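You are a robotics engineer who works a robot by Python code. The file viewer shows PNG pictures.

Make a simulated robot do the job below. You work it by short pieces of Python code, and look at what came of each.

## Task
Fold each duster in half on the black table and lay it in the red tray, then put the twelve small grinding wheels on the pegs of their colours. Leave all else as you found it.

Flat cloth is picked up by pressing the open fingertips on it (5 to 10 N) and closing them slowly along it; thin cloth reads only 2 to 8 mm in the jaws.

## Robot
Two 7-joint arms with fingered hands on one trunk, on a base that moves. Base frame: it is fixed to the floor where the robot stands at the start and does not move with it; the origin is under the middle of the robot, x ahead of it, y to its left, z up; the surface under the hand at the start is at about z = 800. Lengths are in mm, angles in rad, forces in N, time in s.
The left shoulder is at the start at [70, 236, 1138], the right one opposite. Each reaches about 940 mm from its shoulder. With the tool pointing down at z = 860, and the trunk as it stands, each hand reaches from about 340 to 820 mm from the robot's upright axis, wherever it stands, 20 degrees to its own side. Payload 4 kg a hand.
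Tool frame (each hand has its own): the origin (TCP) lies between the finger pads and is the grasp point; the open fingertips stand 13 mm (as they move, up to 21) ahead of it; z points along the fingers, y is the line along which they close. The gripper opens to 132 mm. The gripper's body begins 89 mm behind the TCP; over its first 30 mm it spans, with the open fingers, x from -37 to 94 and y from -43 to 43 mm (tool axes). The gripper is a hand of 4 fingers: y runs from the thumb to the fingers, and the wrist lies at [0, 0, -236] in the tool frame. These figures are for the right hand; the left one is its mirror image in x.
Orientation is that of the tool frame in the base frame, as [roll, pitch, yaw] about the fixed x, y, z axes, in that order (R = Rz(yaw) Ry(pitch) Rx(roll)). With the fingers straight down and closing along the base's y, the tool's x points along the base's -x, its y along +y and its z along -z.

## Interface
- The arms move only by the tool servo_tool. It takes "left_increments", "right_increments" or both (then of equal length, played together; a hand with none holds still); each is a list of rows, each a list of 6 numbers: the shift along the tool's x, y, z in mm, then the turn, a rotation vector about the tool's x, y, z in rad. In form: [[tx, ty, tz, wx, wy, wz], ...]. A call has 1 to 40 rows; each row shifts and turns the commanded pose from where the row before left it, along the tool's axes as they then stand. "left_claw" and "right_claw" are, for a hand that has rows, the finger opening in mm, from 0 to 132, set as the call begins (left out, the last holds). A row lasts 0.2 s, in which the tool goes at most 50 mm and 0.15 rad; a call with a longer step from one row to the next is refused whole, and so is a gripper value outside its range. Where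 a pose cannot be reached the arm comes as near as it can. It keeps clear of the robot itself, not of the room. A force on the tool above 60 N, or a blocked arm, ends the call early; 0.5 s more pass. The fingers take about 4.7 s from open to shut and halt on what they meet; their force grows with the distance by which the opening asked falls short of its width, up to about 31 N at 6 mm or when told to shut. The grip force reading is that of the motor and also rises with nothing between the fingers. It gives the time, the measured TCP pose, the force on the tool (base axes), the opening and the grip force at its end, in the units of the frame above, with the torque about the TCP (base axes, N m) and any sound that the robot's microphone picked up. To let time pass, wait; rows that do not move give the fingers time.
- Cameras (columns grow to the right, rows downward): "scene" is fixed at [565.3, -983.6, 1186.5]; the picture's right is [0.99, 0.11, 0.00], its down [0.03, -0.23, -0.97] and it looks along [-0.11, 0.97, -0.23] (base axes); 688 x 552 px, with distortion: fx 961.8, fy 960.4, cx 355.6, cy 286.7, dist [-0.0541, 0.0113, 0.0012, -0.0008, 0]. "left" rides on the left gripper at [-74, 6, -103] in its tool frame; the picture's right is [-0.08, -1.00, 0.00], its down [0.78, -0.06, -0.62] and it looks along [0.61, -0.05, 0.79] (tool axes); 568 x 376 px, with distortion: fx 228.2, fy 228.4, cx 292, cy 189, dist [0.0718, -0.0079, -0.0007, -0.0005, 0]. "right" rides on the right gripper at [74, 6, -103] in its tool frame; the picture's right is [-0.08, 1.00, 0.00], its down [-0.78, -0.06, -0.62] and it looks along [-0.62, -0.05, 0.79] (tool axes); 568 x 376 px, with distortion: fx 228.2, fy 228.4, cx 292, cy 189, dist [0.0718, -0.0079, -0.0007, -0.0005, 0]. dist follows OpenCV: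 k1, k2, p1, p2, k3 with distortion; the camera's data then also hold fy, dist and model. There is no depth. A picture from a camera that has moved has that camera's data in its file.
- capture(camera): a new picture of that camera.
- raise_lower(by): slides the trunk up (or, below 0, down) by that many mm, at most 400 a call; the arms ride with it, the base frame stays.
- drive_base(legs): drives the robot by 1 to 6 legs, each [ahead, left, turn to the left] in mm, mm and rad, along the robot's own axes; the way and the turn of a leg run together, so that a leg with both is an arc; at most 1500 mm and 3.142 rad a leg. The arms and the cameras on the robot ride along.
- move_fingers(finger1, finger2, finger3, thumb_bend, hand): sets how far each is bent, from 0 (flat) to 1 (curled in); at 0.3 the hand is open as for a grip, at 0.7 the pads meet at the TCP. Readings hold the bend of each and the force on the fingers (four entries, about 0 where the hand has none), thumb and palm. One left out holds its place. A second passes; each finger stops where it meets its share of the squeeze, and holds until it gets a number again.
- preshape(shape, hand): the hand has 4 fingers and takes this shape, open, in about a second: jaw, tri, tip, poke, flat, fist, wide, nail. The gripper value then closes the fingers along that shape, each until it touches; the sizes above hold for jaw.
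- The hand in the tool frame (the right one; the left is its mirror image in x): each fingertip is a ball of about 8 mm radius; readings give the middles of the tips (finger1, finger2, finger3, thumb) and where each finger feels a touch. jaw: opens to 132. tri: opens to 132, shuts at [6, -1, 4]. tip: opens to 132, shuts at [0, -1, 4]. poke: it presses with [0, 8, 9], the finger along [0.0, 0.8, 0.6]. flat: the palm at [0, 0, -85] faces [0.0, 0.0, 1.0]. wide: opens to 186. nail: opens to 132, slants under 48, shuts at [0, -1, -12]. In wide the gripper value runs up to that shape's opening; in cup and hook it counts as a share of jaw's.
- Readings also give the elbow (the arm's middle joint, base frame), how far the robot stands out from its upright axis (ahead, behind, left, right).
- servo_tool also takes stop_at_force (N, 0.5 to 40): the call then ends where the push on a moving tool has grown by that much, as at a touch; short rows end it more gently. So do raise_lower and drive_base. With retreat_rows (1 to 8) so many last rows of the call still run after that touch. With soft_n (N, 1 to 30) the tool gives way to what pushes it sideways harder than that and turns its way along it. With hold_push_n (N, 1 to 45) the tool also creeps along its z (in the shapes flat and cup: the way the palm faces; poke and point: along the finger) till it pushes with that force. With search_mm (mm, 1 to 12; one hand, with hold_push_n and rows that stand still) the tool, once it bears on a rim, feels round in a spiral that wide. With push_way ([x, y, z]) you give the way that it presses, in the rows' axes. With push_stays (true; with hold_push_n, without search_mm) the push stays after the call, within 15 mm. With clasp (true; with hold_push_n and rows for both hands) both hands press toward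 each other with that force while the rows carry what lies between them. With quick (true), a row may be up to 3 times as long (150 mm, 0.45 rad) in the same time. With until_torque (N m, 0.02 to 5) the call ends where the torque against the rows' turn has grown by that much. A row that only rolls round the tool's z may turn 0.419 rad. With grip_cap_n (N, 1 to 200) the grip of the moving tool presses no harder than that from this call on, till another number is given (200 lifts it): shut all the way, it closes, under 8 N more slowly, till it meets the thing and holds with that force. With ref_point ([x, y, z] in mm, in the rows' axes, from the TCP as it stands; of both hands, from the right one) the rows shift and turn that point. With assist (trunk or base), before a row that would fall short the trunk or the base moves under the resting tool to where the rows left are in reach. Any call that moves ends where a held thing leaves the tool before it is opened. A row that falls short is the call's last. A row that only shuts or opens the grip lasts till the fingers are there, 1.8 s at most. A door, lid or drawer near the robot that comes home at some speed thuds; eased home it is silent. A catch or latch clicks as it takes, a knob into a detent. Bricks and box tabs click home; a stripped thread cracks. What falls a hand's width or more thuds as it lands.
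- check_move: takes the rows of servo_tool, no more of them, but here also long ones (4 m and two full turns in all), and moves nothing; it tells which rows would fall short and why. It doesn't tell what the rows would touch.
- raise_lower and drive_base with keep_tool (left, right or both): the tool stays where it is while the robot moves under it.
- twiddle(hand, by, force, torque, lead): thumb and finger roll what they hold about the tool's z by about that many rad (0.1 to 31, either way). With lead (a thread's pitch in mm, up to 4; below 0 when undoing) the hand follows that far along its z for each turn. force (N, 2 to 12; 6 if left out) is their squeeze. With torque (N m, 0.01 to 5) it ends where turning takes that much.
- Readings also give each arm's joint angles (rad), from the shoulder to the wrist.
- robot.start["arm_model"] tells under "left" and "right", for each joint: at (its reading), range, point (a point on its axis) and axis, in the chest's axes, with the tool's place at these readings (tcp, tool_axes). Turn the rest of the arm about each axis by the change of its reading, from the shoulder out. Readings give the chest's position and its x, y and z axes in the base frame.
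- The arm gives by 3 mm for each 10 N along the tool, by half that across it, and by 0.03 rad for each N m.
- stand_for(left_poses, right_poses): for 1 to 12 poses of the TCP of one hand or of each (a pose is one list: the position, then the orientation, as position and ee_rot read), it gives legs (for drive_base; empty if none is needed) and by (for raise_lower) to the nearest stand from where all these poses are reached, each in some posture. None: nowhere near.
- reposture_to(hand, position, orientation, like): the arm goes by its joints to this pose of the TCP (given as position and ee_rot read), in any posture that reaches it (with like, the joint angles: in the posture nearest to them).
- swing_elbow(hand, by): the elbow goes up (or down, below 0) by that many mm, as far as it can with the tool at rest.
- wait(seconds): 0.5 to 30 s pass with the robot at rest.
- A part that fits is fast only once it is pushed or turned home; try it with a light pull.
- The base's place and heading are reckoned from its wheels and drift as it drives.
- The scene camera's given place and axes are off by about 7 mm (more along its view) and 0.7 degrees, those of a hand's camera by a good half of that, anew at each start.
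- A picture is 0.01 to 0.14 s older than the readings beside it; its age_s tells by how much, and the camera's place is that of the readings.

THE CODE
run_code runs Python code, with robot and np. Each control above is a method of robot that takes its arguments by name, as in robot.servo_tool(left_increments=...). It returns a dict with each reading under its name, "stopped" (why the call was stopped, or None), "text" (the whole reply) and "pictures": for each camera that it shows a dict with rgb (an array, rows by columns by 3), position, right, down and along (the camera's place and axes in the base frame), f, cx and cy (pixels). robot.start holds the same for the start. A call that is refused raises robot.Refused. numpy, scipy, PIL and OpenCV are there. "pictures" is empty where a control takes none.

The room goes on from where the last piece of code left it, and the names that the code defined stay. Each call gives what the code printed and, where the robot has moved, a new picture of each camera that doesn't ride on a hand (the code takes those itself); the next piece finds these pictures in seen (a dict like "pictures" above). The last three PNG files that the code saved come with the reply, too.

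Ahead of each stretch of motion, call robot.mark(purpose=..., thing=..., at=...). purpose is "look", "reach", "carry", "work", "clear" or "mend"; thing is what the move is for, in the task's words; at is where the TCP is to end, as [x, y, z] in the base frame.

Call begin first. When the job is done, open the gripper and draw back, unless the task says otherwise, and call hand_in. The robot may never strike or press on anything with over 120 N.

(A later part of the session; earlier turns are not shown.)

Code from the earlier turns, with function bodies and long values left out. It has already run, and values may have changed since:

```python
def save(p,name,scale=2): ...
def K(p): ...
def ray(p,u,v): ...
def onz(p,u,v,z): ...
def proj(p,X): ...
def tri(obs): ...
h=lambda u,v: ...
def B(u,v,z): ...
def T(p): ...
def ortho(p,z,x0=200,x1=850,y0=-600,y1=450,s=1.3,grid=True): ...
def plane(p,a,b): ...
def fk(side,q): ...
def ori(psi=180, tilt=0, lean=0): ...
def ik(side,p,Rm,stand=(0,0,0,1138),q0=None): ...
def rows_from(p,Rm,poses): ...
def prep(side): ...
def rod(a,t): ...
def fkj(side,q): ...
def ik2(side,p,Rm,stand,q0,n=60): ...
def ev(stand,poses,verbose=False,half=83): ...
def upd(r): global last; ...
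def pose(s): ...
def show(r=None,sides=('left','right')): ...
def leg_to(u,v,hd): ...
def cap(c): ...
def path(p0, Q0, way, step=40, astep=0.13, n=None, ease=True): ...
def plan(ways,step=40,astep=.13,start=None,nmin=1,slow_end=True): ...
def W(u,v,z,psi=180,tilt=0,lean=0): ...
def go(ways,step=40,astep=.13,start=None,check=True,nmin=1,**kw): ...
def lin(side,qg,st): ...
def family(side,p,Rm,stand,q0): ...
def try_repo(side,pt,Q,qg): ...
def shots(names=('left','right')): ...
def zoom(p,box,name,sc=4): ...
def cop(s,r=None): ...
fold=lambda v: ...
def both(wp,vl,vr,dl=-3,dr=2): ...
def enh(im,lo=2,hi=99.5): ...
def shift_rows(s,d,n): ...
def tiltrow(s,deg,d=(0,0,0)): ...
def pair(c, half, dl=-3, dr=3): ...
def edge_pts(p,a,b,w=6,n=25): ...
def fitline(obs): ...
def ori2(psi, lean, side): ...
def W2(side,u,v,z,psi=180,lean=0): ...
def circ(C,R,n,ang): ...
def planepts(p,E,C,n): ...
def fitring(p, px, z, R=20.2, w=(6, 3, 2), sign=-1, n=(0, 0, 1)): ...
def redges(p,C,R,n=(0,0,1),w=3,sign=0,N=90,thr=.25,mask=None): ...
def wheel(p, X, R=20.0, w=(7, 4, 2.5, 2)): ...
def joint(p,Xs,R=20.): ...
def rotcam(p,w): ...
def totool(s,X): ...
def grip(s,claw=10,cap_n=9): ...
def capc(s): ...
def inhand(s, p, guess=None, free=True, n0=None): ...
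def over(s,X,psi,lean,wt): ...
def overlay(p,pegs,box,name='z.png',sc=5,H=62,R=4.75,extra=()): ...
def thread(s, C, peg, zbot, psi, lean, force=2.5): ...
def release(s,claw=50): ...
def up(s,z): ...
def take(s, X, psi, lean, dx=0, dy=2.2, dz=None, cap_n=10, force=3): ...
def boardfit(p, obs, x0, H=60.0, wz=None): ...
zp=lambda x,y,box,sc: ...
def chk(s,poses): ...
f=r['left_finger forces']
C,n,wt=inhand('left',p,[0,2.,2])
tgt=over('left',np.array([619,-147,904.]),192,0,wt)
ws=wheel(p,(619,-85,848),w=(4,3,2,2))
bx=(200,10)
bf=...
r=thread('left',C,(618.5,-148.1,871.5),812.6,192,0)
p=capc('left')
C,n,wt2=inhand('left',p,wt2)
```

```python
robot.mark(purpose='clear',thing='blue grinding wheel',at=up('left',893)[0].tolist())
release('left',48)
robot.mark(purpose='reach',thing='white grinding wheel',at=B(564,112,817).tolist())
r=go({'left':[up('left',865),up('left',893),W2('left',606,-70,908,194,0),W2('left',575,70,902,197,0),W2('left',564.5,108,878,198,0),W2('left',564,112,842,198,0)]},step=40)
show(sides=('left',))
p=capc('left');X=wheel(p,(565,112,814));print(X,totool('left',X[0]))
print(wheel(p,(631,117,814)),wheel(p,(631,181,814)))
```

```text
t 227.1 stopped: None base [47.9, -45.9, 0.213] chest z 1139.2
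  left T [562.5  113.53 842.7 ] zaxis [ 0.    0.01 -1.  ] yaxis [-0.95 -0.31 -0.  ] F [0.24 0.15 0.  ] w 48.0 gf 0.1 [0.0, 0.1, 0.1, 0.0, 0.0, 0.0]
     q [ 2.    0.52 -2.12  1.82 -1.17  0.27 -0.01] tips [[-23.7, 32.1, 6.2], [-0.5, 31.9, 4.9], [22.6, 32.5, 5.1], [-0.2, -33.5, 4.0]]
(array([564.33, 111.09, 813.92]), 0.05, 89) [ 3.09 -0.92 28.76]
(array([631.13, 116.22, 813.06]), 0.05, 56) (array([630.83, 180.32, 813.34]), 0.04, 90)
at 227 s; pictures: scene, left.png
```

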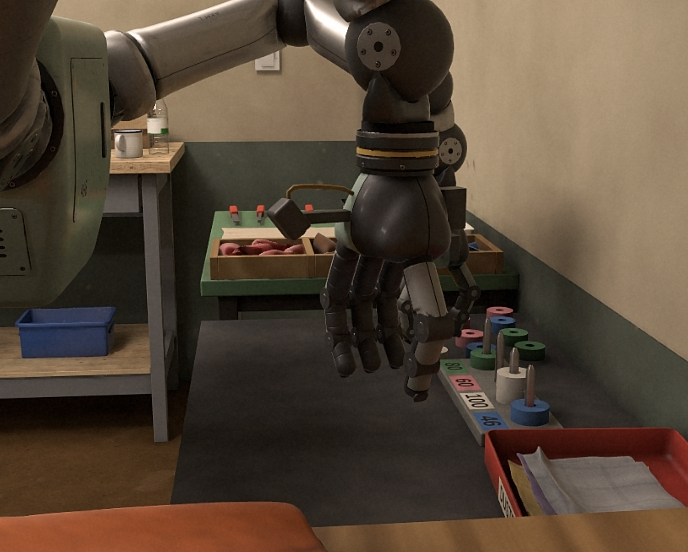

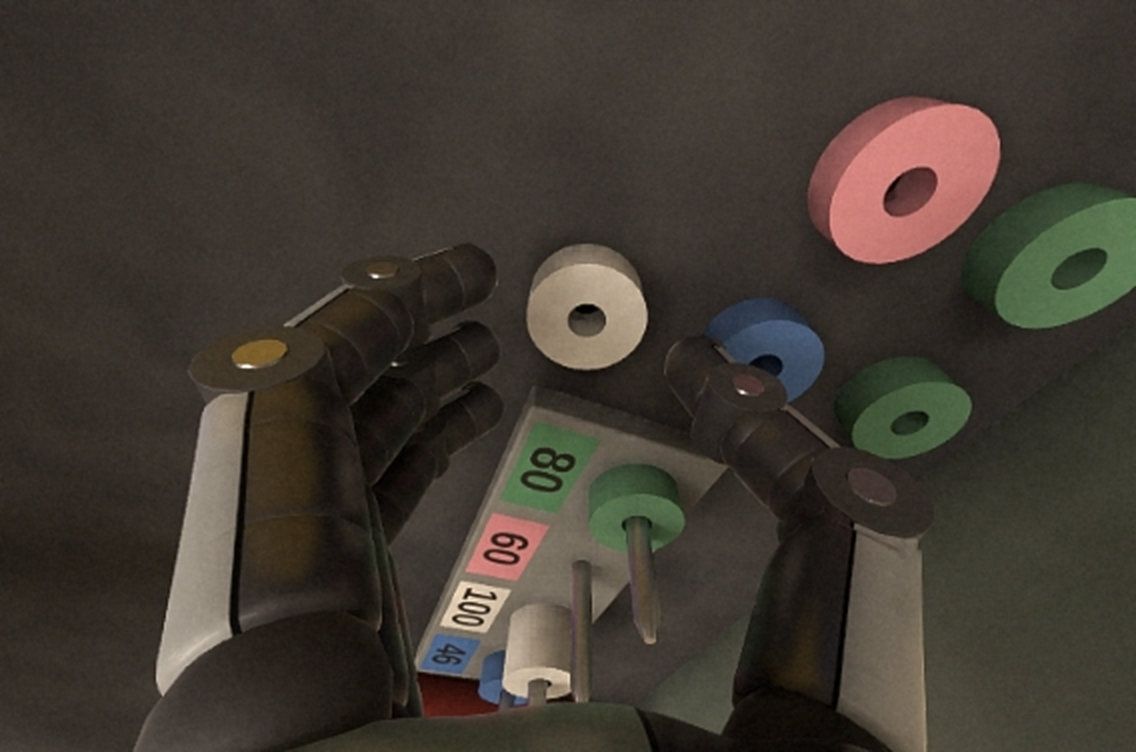

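```python
print('board corner',T(onz(p,*h(533,406),813.5)))
take('left',X[0],198,0,dx=0,dy=-.3,dz=3,force=2.5)
p=capc('left');C,n,wt=inhand('left',p,[0,2.,2])
tgt=over('left',np.array([619,-85.5,898.]),190,0,wt);print(T(tgt[0]))
robot.mark(purpose='carry',thing='white grinding wheel',at=(tgt[0]-[0,0,38]).tolist())
r=go({'left':[W2('left',564.5,110,846,198,0),W2('left',571,75,890,197,0),W2('left',598,-20,908,194,0),tgt]},step=36)
show(sides=('left',))
p=capc('left');C,n,wt2=inhand('left',p,wt)
overlay(p,[(619,-85.5,812),(619,-23,812)],(200,10,400,190),sc=5,H=60,extra=[((619.3,-85.7,844),20)])
```

```text
board corner [559.83  68.4  813.5 ]
grip [564.6  110.94 816.6 ] 30.1 [1.8, 5.6, 0.1, 0.0, 7.7, 0.0] [0.38 0.33 0.3 ]
wheel T [562.11 110.81 814.56] tool [-0.65  2.4   2.05] tilt deg (u,v) [-0.9  -0.46] res 0.04
[621.48 -85.73 900.05]
t 232.0 stopped: None base [47.9, -45.9, 0.213] chest z 1138.8
  left T [621.6  -86.02 901.  ] zaxis [ 0.01  0.   -1.  ] yaxis [-0.98 -0.18 -0.01] F [ 0.26  0.25 -0.2 ] w 29.9 gf 10.1 [1.9, 6.0, 0.0, 0.0, 7.8, 0.1]
     q [ 2.   -0.05 -2.05  1.25 -1.22  0.56 -0.1 ] tips [[-23.4, 19.4, 5.3], [-0.5, 27.6, 5.7], [23.7, 16.9, 4.3], [0.0, -25.8, 2.2]]
wheel T [619.18 -85.53 898.57] tool [-0.91  2.32  2.41] tilt deg (u,v) [-1.43 -0.21] res 0.04
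at 232 s; pictures: scene, left.png, z.png
```

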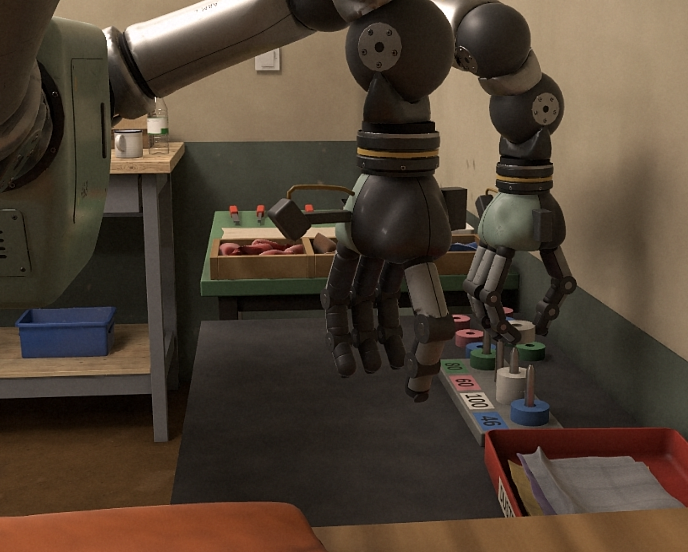

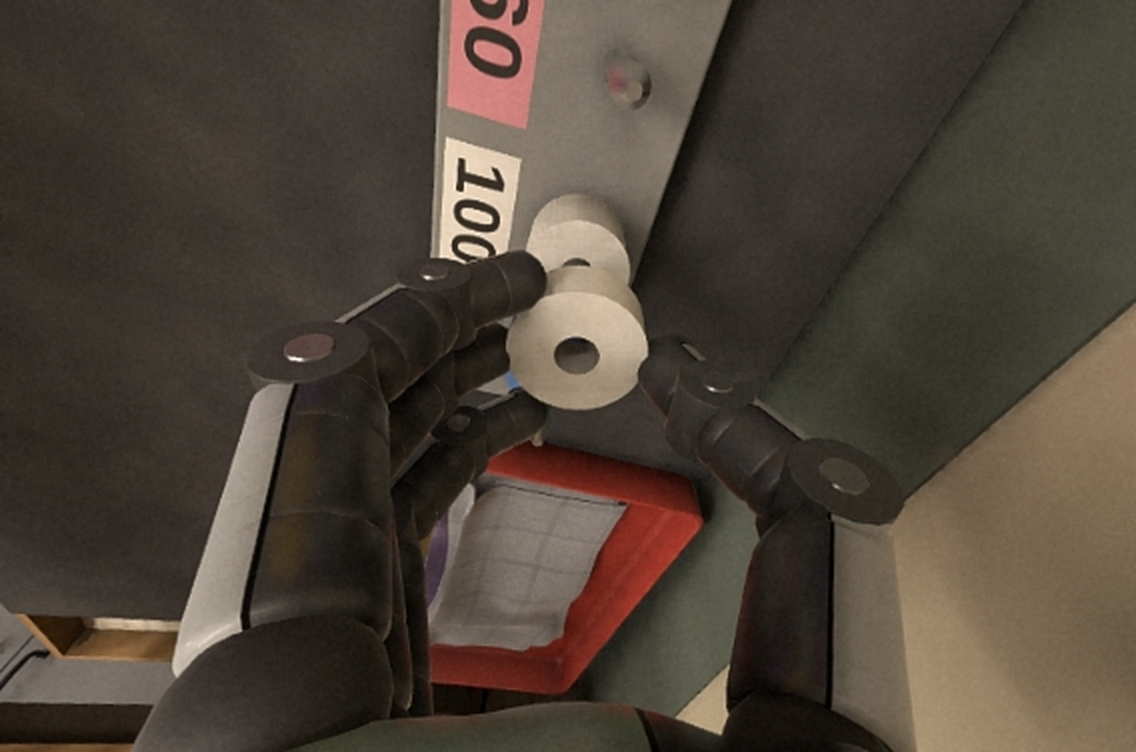

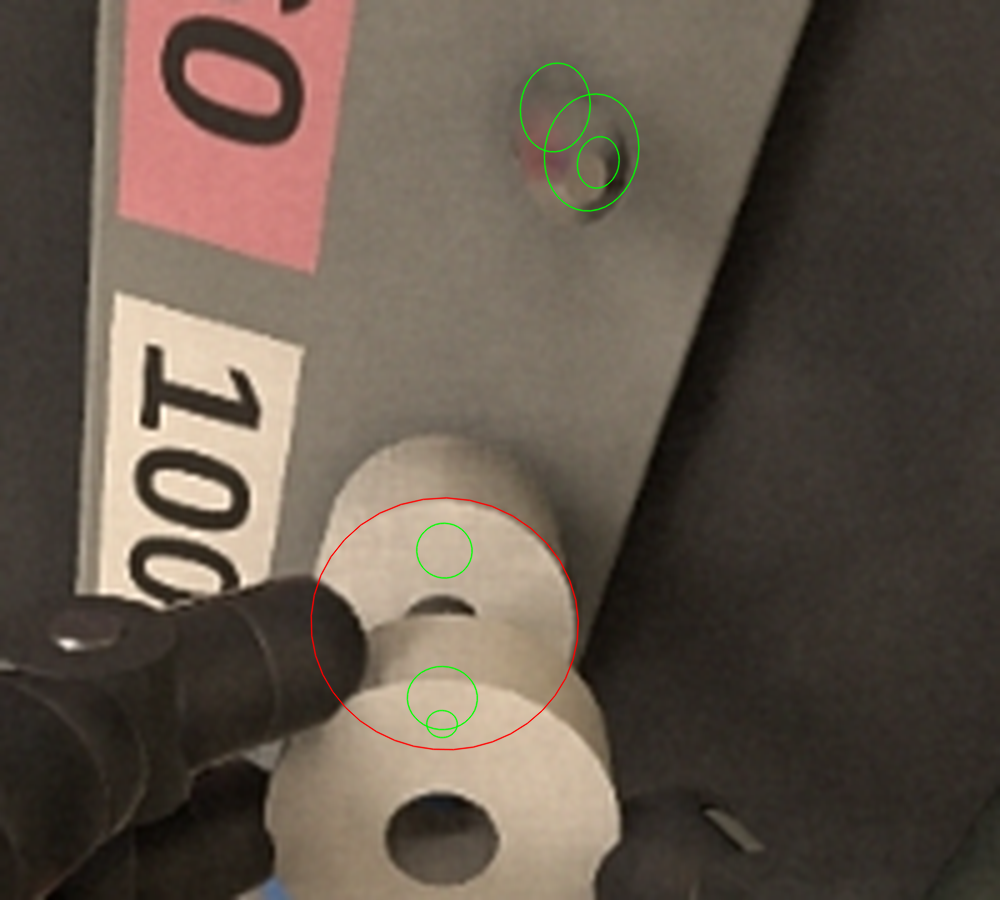

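```python
r=thread('left',C,(618.3,-86.3,872),844.8,190,0)
show(sides=('left',))
p=capc('left');C,n,wt2=inhand('left',p,wt2)
```

```text
t 234.3 stopped: None base [47.9, -45.9, 0.213] chest z 1138.8
  left T [620.77 -86.56 863.5 ] zaxis [-0.01 -0.   -1.  ] yaxis [-0.99 -0.17  0.01] F [ 0.12  0.08 -0.2 ] w 29.9 gf 9.7 [2.0, 6.2, 0.0, 0.0, 7.9, 0.0]
     q [ 1.93 -0.05 -2.07  1.24 -1.18  0.51 -0.1 ] tips [[-23.4, 19.4, 5.3], [-0.5, 27.6, 5.7], [23.7, 16.9, 4.3], [0.0, -25.8, 2.2]]
wheel T [618.44 -86.2  861.12] tool [-0.76  2.22  2.39] tilt deg (u,v) [-0.94 -0.08] res 0.06
at 234 s; pictures: scene, left.png
```

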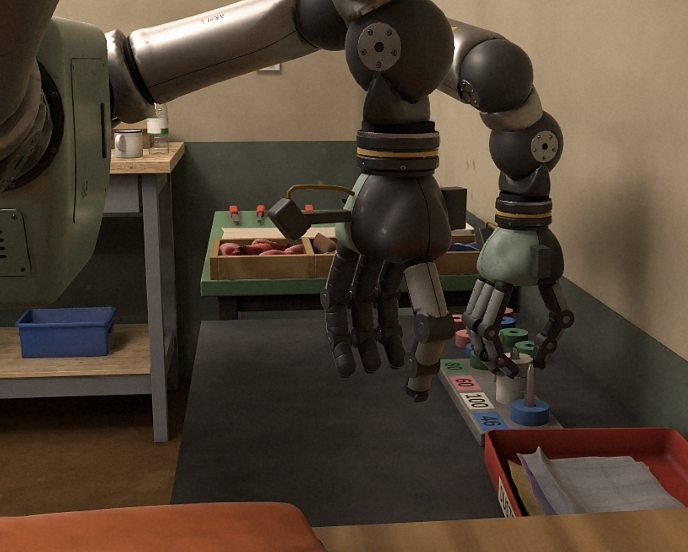

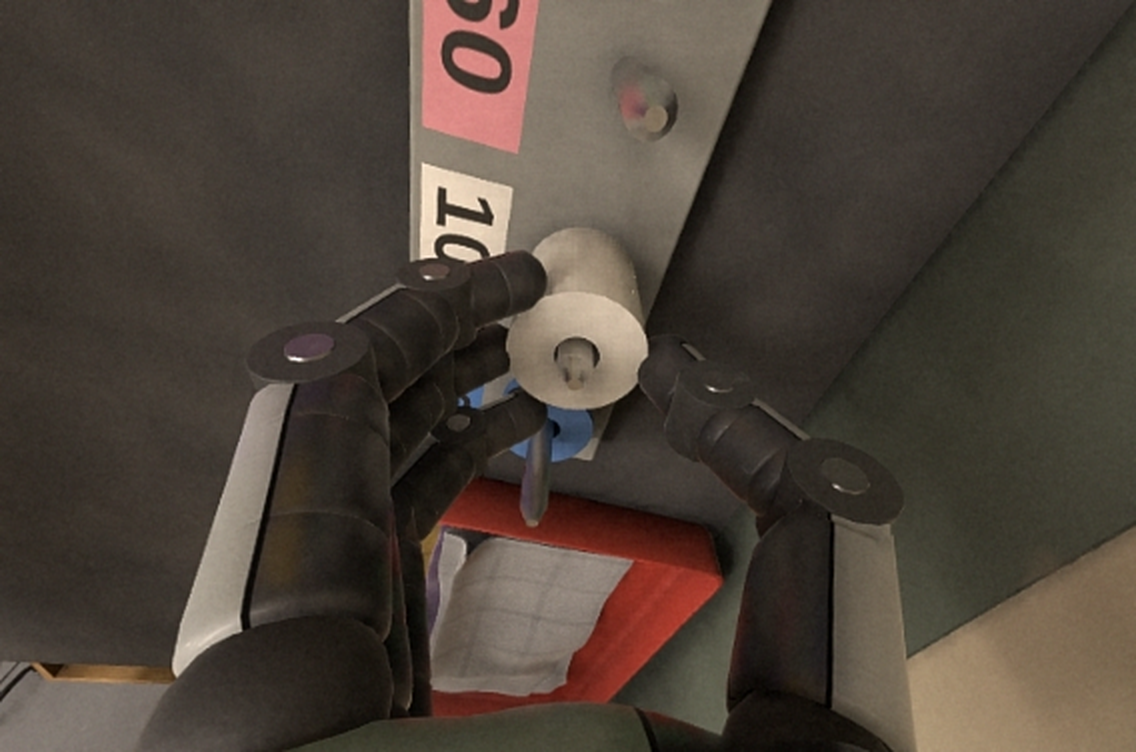

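```python
robot.mark(purpose='clear',thing='white grinding wheel',at=up('left',893)[0].tolist())
release('left',48)
robot.mark(purpose='reach',thing='blue grinding wheel',at=B(630.5,116,817).tolist())
r=go({'left':[up('left',888),W2('left',622,-45,903,191,0),W2('left',627,70,902,193,0),W2('left',630,112,880,194,0),W2('left',630.5,116,842,194,0)]},step=38)
show(sides=('left',))
p=capc('left');X=wheel(p,(631,116.3,814));print(X,totool('left',X[0]))
print(wheel(p,(697,116,814)),wheel(p,(631,181,814)))
```

```text
t 238.7 stopped: None base [47.9, -45.9, 0.213] chest z 1138.9
  left T [630.87 115.36 841.7 ] zaxis [ 0.  0. -1.] yaxis [-0.97 -0.24 -0.  ] F [-0.1   0.02  0.1 ] w 48.2 gf 0.1 [0.0, 0.0, 0.0, 0.0, 0.0, 0.1]
     q [ 1.97  0.4  -2.19  1.53 -1.13  0.38 -0.23] tips [[-22.6, 31.5, 4.7], [-0.7, 31.7, 4.8], [23.0, 31.8, 5.0], [0.1, -34.3, 4.0]]
(array([630.71, 116.22, 812.89]), 0.05, 84) [-0.88  0.05 28.81]
(array([697.19, 115.16, 812.23]), 0.06, 48) (array([630.5 , 180.31, 813.33]), 0.04, 67)
at 239 s; pictures: scene, left.png
```

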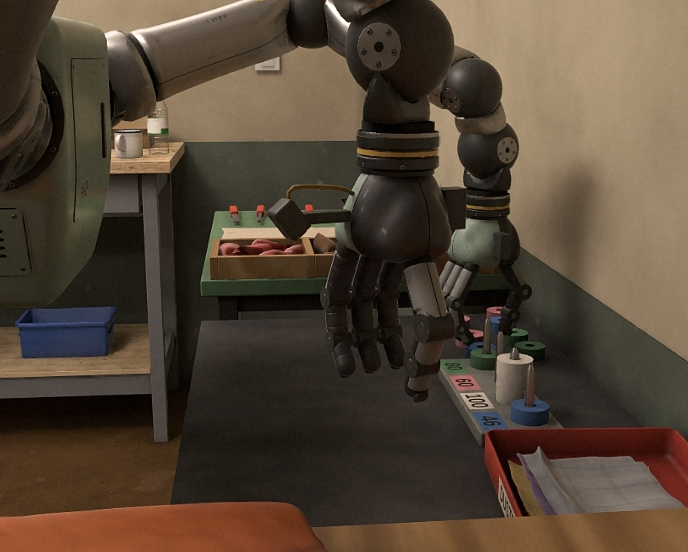

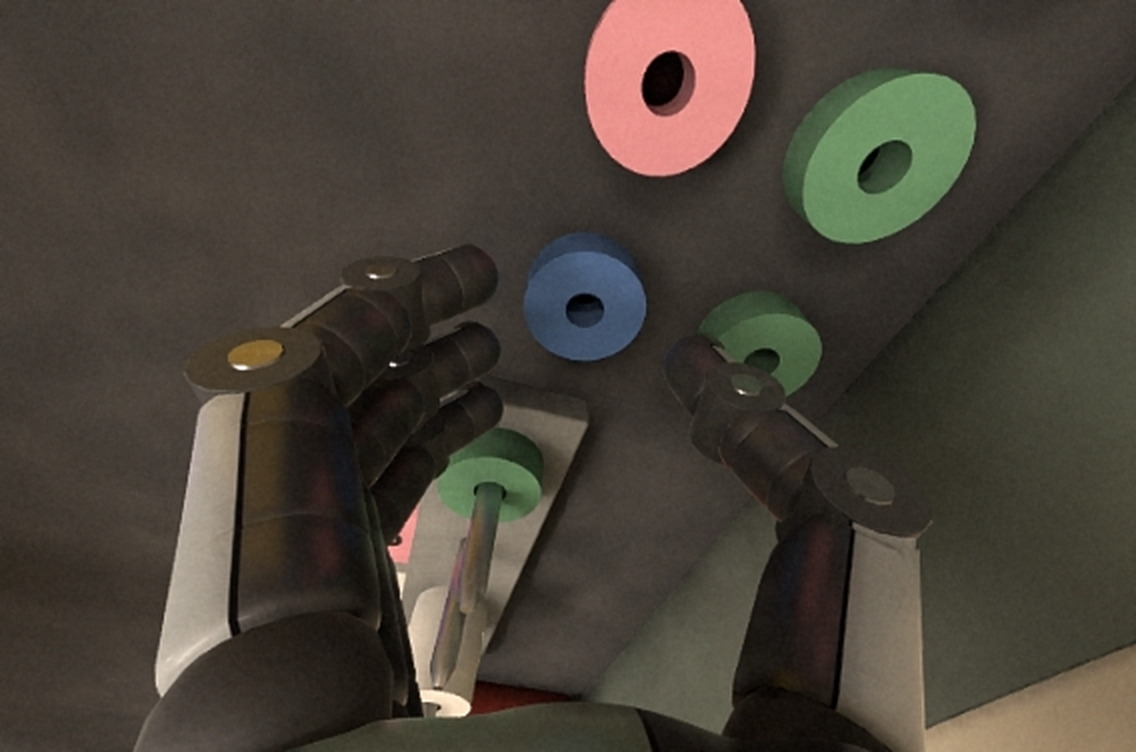

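```python
take('left',X[0],194,0,dx=0,dy=-.5,dz=3.3,force=2.5)
p=capc('left');C,n,wt=inhand('left',p,[0,2.,2])
tgt=over('left',np.array([618.5,-148.1,897.]),188,0,wt);print(T(tgt[0]))
robot.mark(purpose='carry',thing='blue grinding wheel',at=(tgt[0]-[0,0,53]).tolist())
r=go({'left':[up('left',850),W2('left',629.5,105,890,194,0),W2('left',627,45,908,192,0),W2('left',623,-95,908,189,0),tgt]},step=38)
show(sides=('left',))
p=capc('left');C,n,wt2=inhand('left',p,wt)
overlay(p,[(618.5,-148.1,811.5),(618.5,-85.8,812)],(200,10,400,190),sc=5,H=60,extra=[((619.3,-147.8,827.5),20),((618.4,-86.2,860),20)])
```

```text
grip [629.84 115.78 816.  ] 31.0 [1.1, 6.0, 0.0, 0.1, 6.8, 0.0] [-0.08 -0.39  1.8 ]
wheel T [626.83 115.41 813.57] tool [-0.36  3.01  2.42] tilt deg (u,v) [-1.03 -0.25] res 0.05
[ 621.53 -148.04  899.42]
t 244.5 stopped: None base [47.9, -45.9, 0.213] chest z 1139.1
  left T [ 622.69 -147.28  898.7 ] zaxis [-0. -0. -1.] yaxis [-0.99 -0.14  0.  ] F [ 0.18  0.37 -0.3 ] w 29.7 gf 10.0 [1.3, 6.5, 0.0, 0.1, 7.4, 0.1]
     q [ 1.97 -0.25 -2.09  1.02 -1.23  0.65 -0.15] tips [[-22.7, 21.6, 3.9], [0.2, 28.6, 6.8], [23.6, 17.7, 4.7], [0.1, -24.2, 2.9]]
wheel T [ 619.91 -147.64  895.75] tool [-0.05  2.8   2.96] tilt deg (u,v) [-1.56 -1.94] res 0.05
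at 245 s; pictures: scene, left.png, z.png
```

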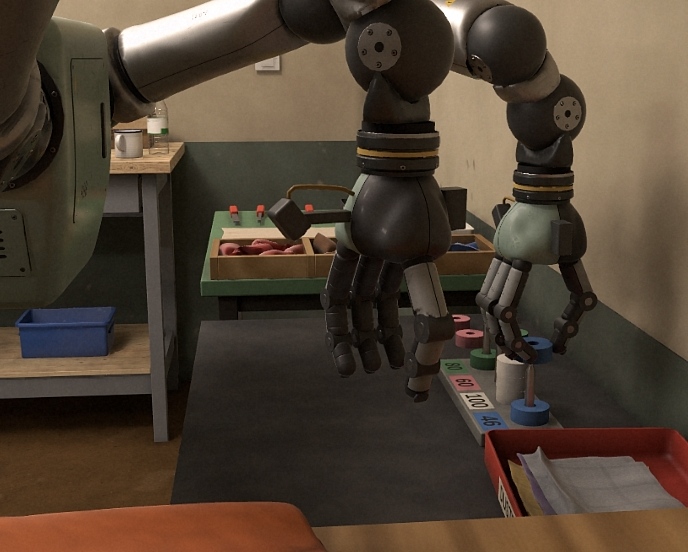

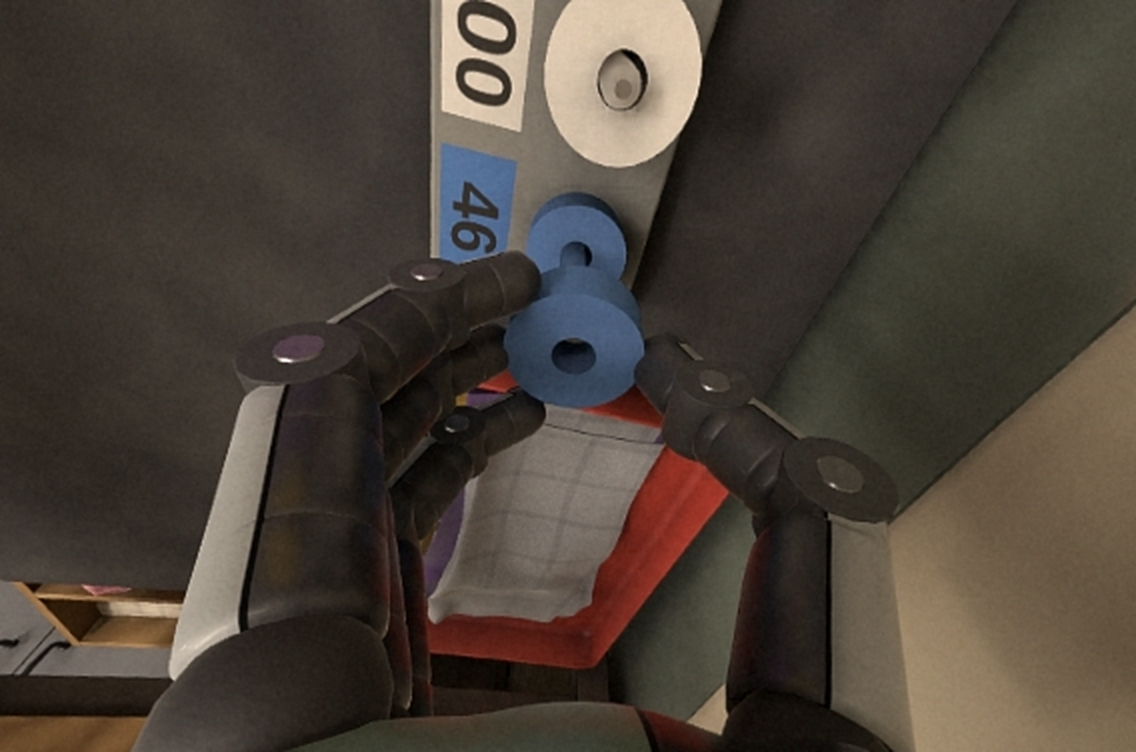

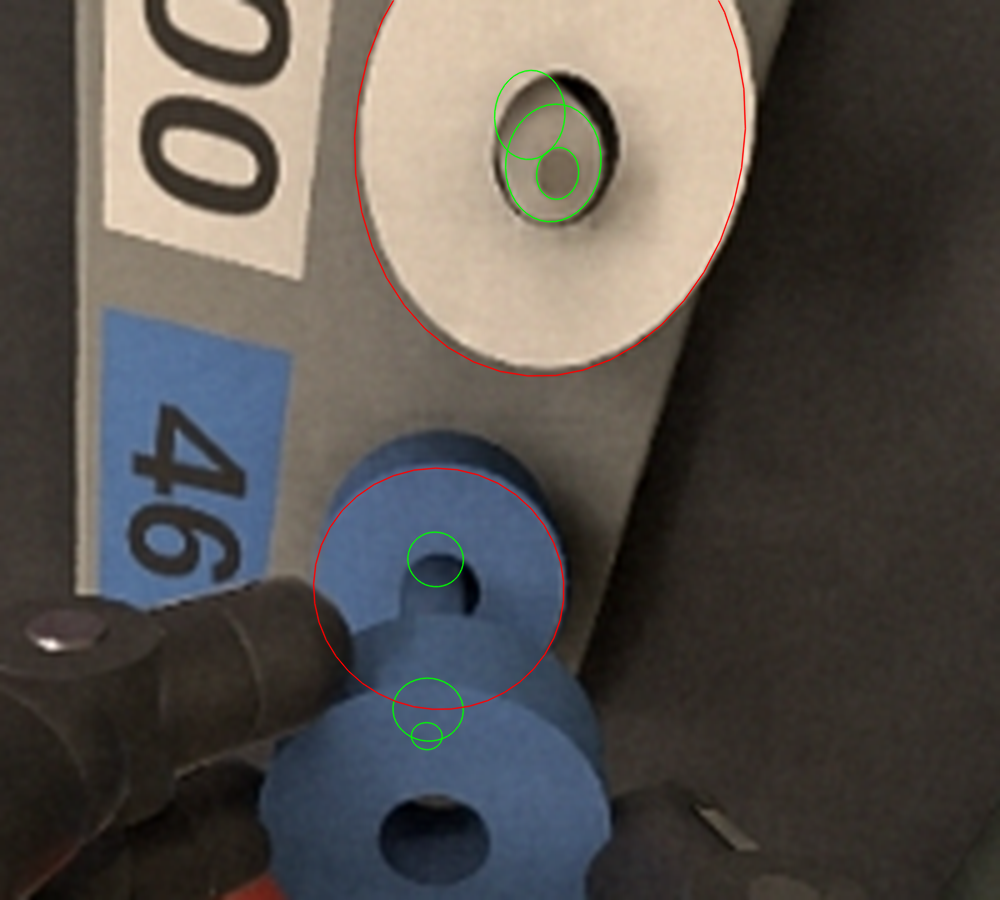

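```python
r=thread('left',C,(618.5,-147.9,871.5),828.4,188,0)
show(sides=('left',))
p=capc('left');C,n,wt2=inhand('left',p,wt2)
assert not r['stopped'] and abs(T(C)[2]-844.4)<2
Pk=p
robot.mark(purpose='clear',thing='blue grinding wheel',at=up('left',893)[0].tolist())
release('left',48)
robot.mark(purpose='reach',thing='pink grinding wheel',at=B(630.5,180,817).tolist())
r=go({'left':[up('left',872),up('left',892),W2('left',624,-90,906,192,0),W2('left',628,110,902,205,0),W2('left',630,174,878,211,0),W2('left',630.3,180,842,212,0)]},step=42)
show(sides=('left',))
p=capc('left');X=wheel(p,(630.5,180.3,813));print(X,totool('left',X[0]))
```

```text
t 247.8 stopped: None base [47.9, -45.9, 0.213] chest z 1139.1
  left T [ 620.72 -147.89  848.9 ] zaxis [-0. -0. -1.] yaxis [-0.99 -0.14  0.  ] F [-0.06  0.22 -0.2 ] w 29.5 gf 9.8 [1.2, 7.1, 0.1, 0.0, 7.8, 0.0]
     q [ 1.89 -0.24 -2.1   1.03 -1.18  0.56 -0.13] tips [[-21.9, 19.5, 4.8], [0.0, 26.6, 5.9], [23.6, 17.7, 4.7], [0.0, -24.3, 4.0]]
wheel T [ 618.28 -147.94  845.89] tool [-0.28  2.42  3.01] tilt deg (u,v) [-0.56  0.1 ] res 0.05
t 252.7 stopped: None base [47.9, -45.9, 0.213] chest z 1139.4
  left T [630.87 180.27 842.4 ] zaxis [-0.  0. -1.] yaxis [-0.85 -0.53  0.  ] F [0.16 0.27 0.2 ] w 47.1 gf 0.1 [0.1, 0.0, 0.0, 0.0, 0.0, 0.0]
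     q [ 1.97  0.54 -2.19  1.53 -1.18  0.35 -0.06] tips [[-22.9, 32.2, 5.0], [0.2, 32.3, 6.0], [23.0, 32.1, 4.5], [0.0, -33.5, 4.1]]
(array([631.87, 180.48, 813.3 ]), 0.05, 88) [ 0.44 -0.97 29.1 ]
at 253 s; pictures: scene, left.png
```

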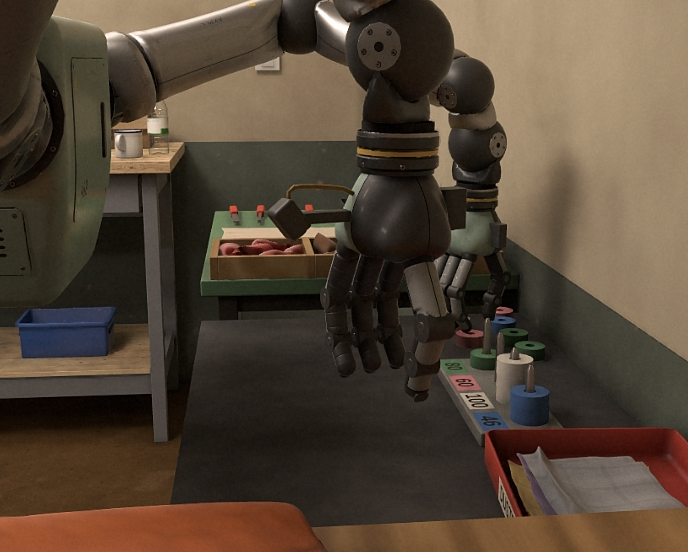

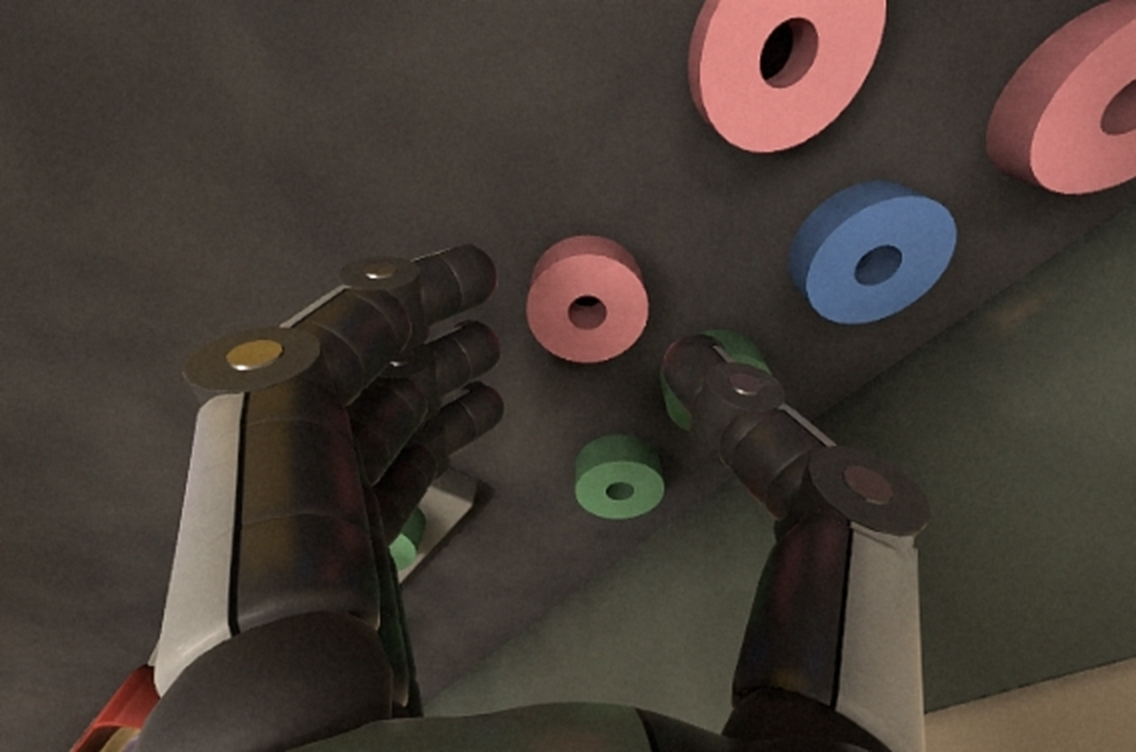

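```python
Pq=p
for nm,g_ in [('pink1',(628,264,813)),('blue2',(693,245,813)),('green2',(697,116,813))]: print(nm,wheel(p,g_))
take('left',X[0],212,0,dx=0,dy=1.,dz=3.3,force=2.5)
p=capc('left');C,n,wt=inhand('left',p,[0,2.5,2.5])
tgt=over('left',np.array([618.2,-23.8,897.5]),192,0,wt);print(T(tgt[0]))
robot.mark(purpose='carry',thing='pink grinding wheel',at=(tgt[0]-[0,0,69]).tolist())
r=go({'left':[W2('left',632,178,846,212,0),W2('left',630,140,888,208,0),W2('left',625,45,908,199,0),tgt]},step=38)
show(sides=('left',))
p=capc('left');C,n,wt2=inhand('left',p,wt)
overlay(p,[(618.2,-23.8,812.3),(618.2,38.7,812.3)],(200,10,400,190),sc=5,H=60)
print(wheel(p,(618,39,828.5),w=(4,3,2,2)))
```

```text
pink1 (array([629.68, 261.97, 812.99]), 0.03, 58)
blue2 (array([694.05, 244.59, 812.45]), 0.05, 90)
green2 (array([698.02, 115.47, 812.99]), 0.07, 90)
grip [632.38 180.67 816.7 ] 29.5 [1.1, 6.6, 0.0, 0.0, 8.0, 0.0] [0.41 0.01 0.6 ]
wheel T [629.65 179.84 814.23] tool [-0.75  2.75  2.48] tilt deg (u,v) [-1.08 -1.14] res 0.03
[621.04 -23.97 899.98]
t 258.1 stopped: None base [47.9, -45.9, 0.213] chest z 1138.8
  left T [619.51 -23.72 900.  ] zaxis [ 0.01 -0.01 -1.  ] yaxis [-0.98 -0.21 -0.01] F [ 0.02  0.1  -0.4 ] w 29.3 gf 10.3 [1.3, 7.0, 0.0, 0.1, 8.2, 0.0]
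     q [ 2.    0.13 -2.04  1.41 -1.23  0.48 -0.11] tips [[-22.7, 20.1, 3.7], [-0.2, 27.1, 5.8], [22.9, 16.4, 4.0], [-0.8, -23.3, 3.2]]
wheel T [616.63 -23.78 897.32] tool [-0.55  2.84  2.66] tilt deg (u,v) [-1.82 -0.85] res 0.05
(array([617.85,  37.24, 828.33]), 0.03, 61)
at 258 s; pictures: scene, left.png, z.png
```

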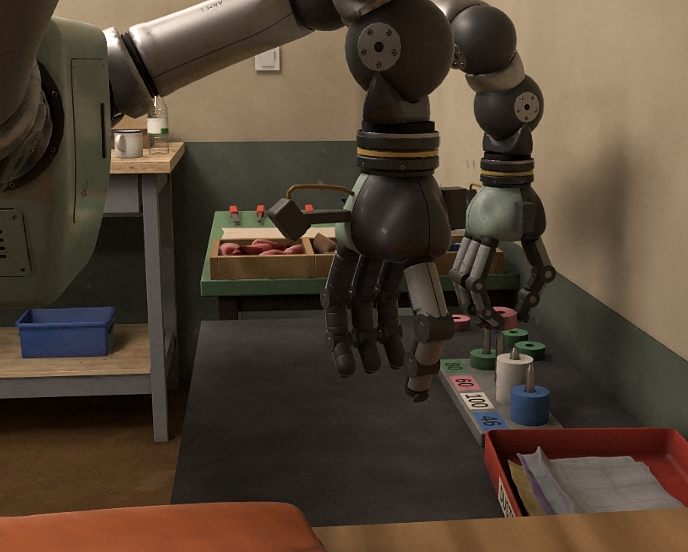

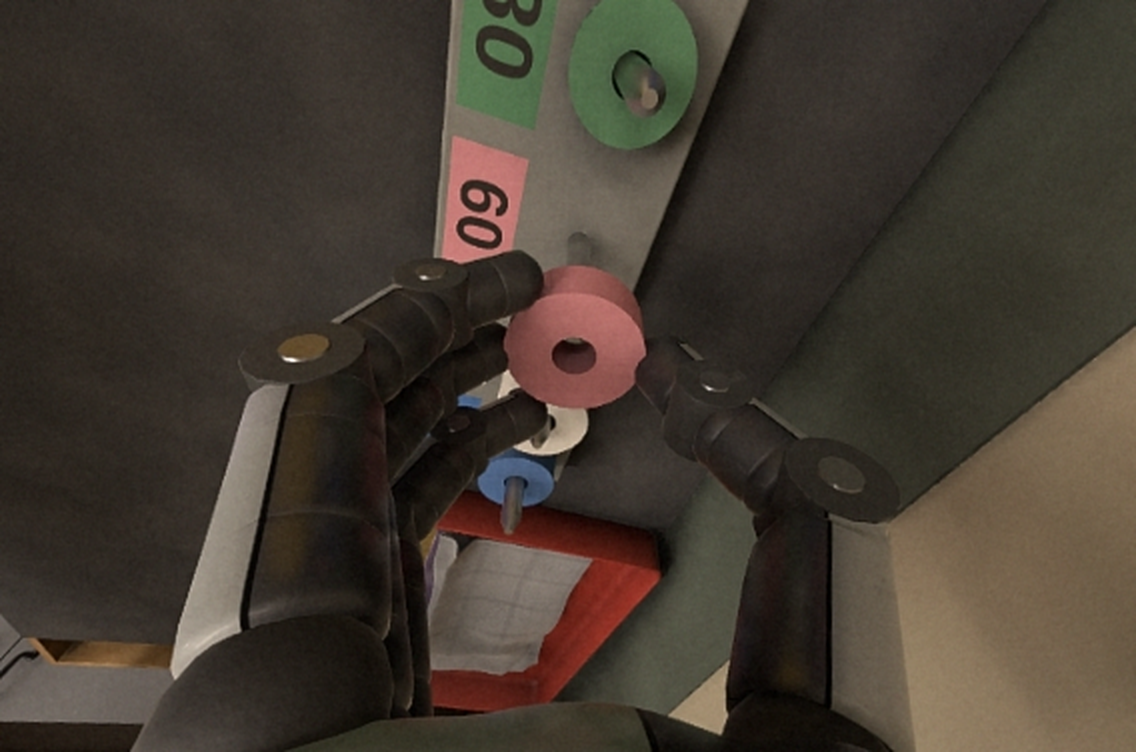

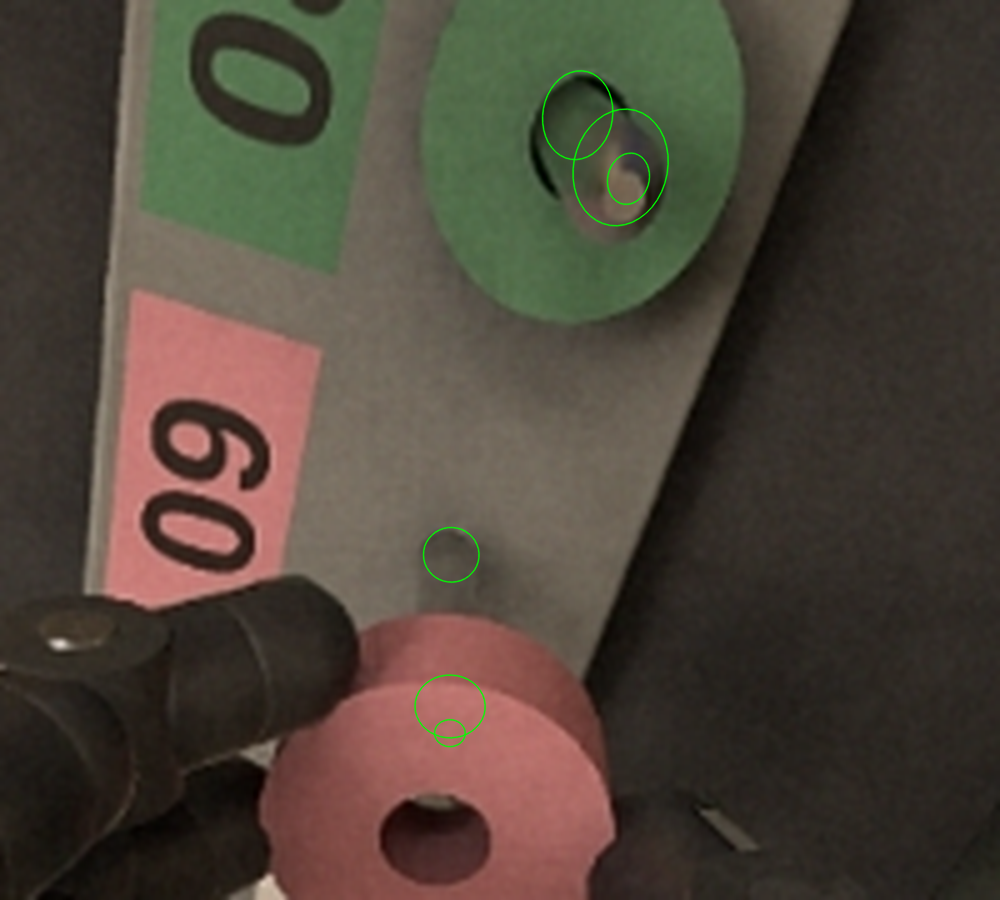

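```python
r=thread('left',C,(618.0,-24.3,872.3),812.8,192,0)
show(sides=('left',))
p=capc('left');C,n,wt2=inhand('left',p,wt2)
assert abs(T(C)[2]-828.8)<2.5
robot.mark(purpose='clear',thing='pink grinding wheel',at=up('left',893)[0].tolist())
release('left',48)
robot.mark(purpose='reach',thing='pink grinding wheel',at=B(630,262,817).tolist())
r=go({'left':[up('left',865),up('left',892),W2('left',623,35,906,194,0),W2('left',628,195,898,199,0),W2('left',630,256,874,200,0),W2('left',630.3,262,842,200,0)]},step=42)
show(sides=('left',))
p=capc('left');X=wheel(p,(629.7,262,813));print(X,totool('left',X[0]))
```

```text
t 261.3 stopped: None base [47.9, -45.9, 0.213] chest z 1140.1
  left T [621.05 -24.15 831.4 ] zaxis [-0.  0. -1.] yaxis [-0.98 -0.21  0.  ] F [-0.66 -0.68  1.2 ] w 28.8 gf 10.6 [1.2, 7.9, 0.0, 0.1, 8.1, 0.1]
     q [ 1.89  0.1  -2.09  1.38 -1.15  0.41 -0.09] tips [[-23.8, 18.4, 4.2], [-0.2, 27.1, 5.8], [22.9, 16.4, 4.0], [0.2, -24.3, 3.9]]
wheel T [618.76 -23.93 829.02] tool [-0.68  2.19  2.39] tilt deg (u,v) [0.28 0.09] res 0.04
t 265.8 stopped: None base [47.9, -45.9, 0.213] chest z 1138.8
  left T [629.85 262.07 842.5 ] zaxis [ 0.  0. -1.] yaxis [-0.94 -0.34 -0.  ] F [0.22 0.06 0.3 ] w 48.0 gf 0.0 [0.1, 0.0, 0.0, 0.0, 0.1, 0.1]
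     q [ 2.    0.68 -2.24  1.5  -1.2   0.35 -0.44] tips [[-23.5, 31.8, 4.2], [0.4, 33.2, 5.4], [23.5, 32.4, 4.9], [-0.8, -33.6, 2.9]]
(array([629.41, 261.73, 813.48]), 0.04, 86) [ 0.17  0.55 29.02]
at 266 s; pictures: scene, left.png
```

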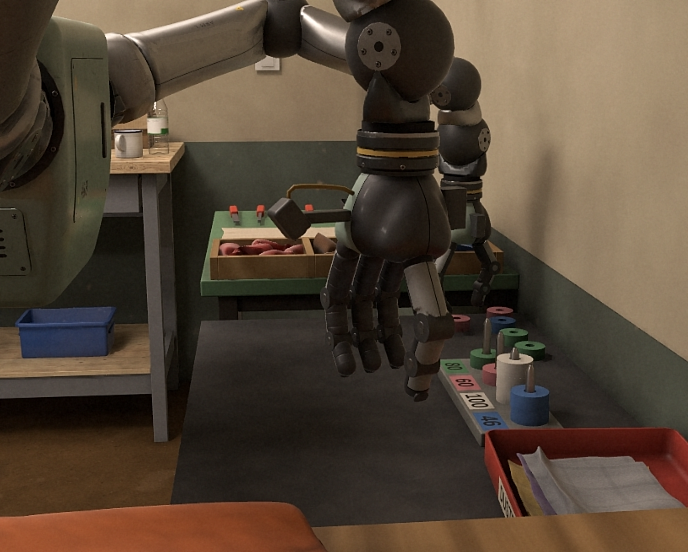

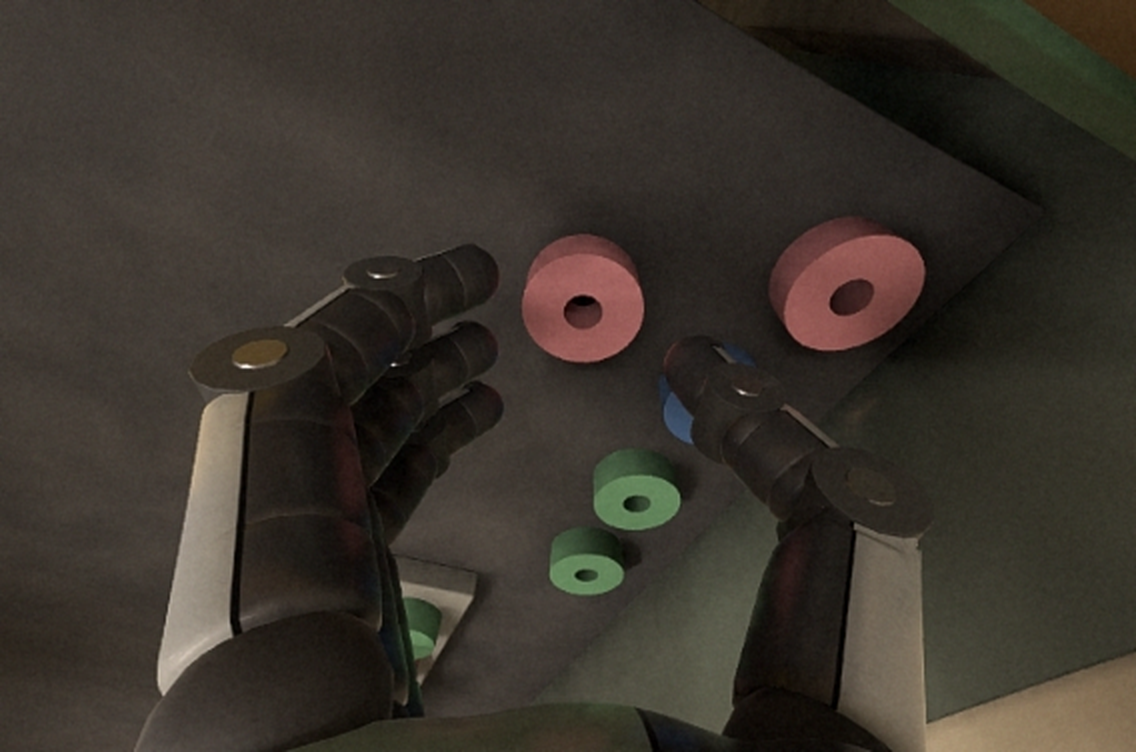

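```python
Pc=p
for nm,g_ in [('pink2',(704.5,301,813)),('green1',(693,181,813)),('green2',(697,116,813))]: print(nm,wheel(p,g_))
print('corner',T(onz(p,*h(1043,207),797.3)),'wall',[T(onz(p,*h(*e),797.3)).round(1) for e in [(960,290),(860,383),(690,545),(560,672)]])
print('green table',[T(onz(p,*h(*e),z)).round(1) for e,z in [((890,0),830),((1134,158),830),((1025,0),858),((1134,66),858)]])
take('left',X[0],200,0,dx=0,dy=1.,dz=3.3,force=2.5)
p=capc('left');C,n,wt=inhand('left',p,[0,2.5,2.5])
tgt=over('left',np.array([618.2,-24.2,897.5]),192,0,wt);print(T(tgt[0]))
robot.mark(purpose='carry',thing='pink grinding wheel',at=(tgt[0]-[0,0,53]).tolist())
r=go({'left':[W2('left',630,258,846,200,0),W2('left',628,200,888,199,0),W2('left',624,55,908,195,0),tgt]},step=40)
show(sides=('left',))
p=capc('left');C,n,wt2=inhand('left',p,wt)
overlay(p,[(618.2,-24.2,812.3),(618.2,38,812.3)],(200,10,400,190),sc=5,H=60,extra=[((618.7,-24,828.5),20)])
```

```text
pink2 (array([705.05, 301.09, 813.16]), 0.05, 89)
green1 (array([693.61, 180.36, 813.37]), 0.12, 89)
green2 (array([697.8 , 115.54, 813.5 ]), 0.07, 89)
corner [746.38 343.21 797.3 ] wall [array([748.7, 314.3, 797.3]), array([749.3, 269.7, 797.3]), array([750. , 142.3, 797.3]), array([748.9, -44.4, 797.3])]
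green table [array([651.2, 354.3, 830. ]), array([721. , 354.4, 830. ]), array([655.9, 355.4, 858. ]), array([677.8, 356.3, 858. ])]
grip [630.91 261.75 816.1 ] 31.7 [1.6, 5.4, 0.0, 0.1, 7.0, 0.2] [-0.1   0.02  0.  ]
wheel T [628.48 260.95 813.87] tool [-0.09  2.55  2.23] tilt deg (u,v) [-1.04 -0.5 ] res 0.04
[620.71 -23.76 899.73]
t 271.4 stopped: None base [47.9, -45.9, 0.213] chest z 1139.0
  left T [619.92 -23.71 900.2 ] zaxis [ 0. -0. -1.] yaxis [-0.98 -0.21 -0.  ] F [-0.06  0.22 -0.4 ] w 29.9 gf 7.6 [1.2, 4.4, 0.0, 0.0, 5.3, 0.0]
     q [ 2.02  0.12 -2.05  1.4  -1.22  0.5  -0.1 ] tips [[-22.9, 20.5, 5.1], [0.4, 27.1, 6.0], [23.3, 17.4, 4.8], [0.0, -25.3, 3.3]]
wheel T [617.66 -24.39 897.16] tool [0.18 2.36 3.03] tilt deg (u,v) [-1.19 -0.64] res 0.04
at 271 s; pictures: scene, left.png, z.png
```

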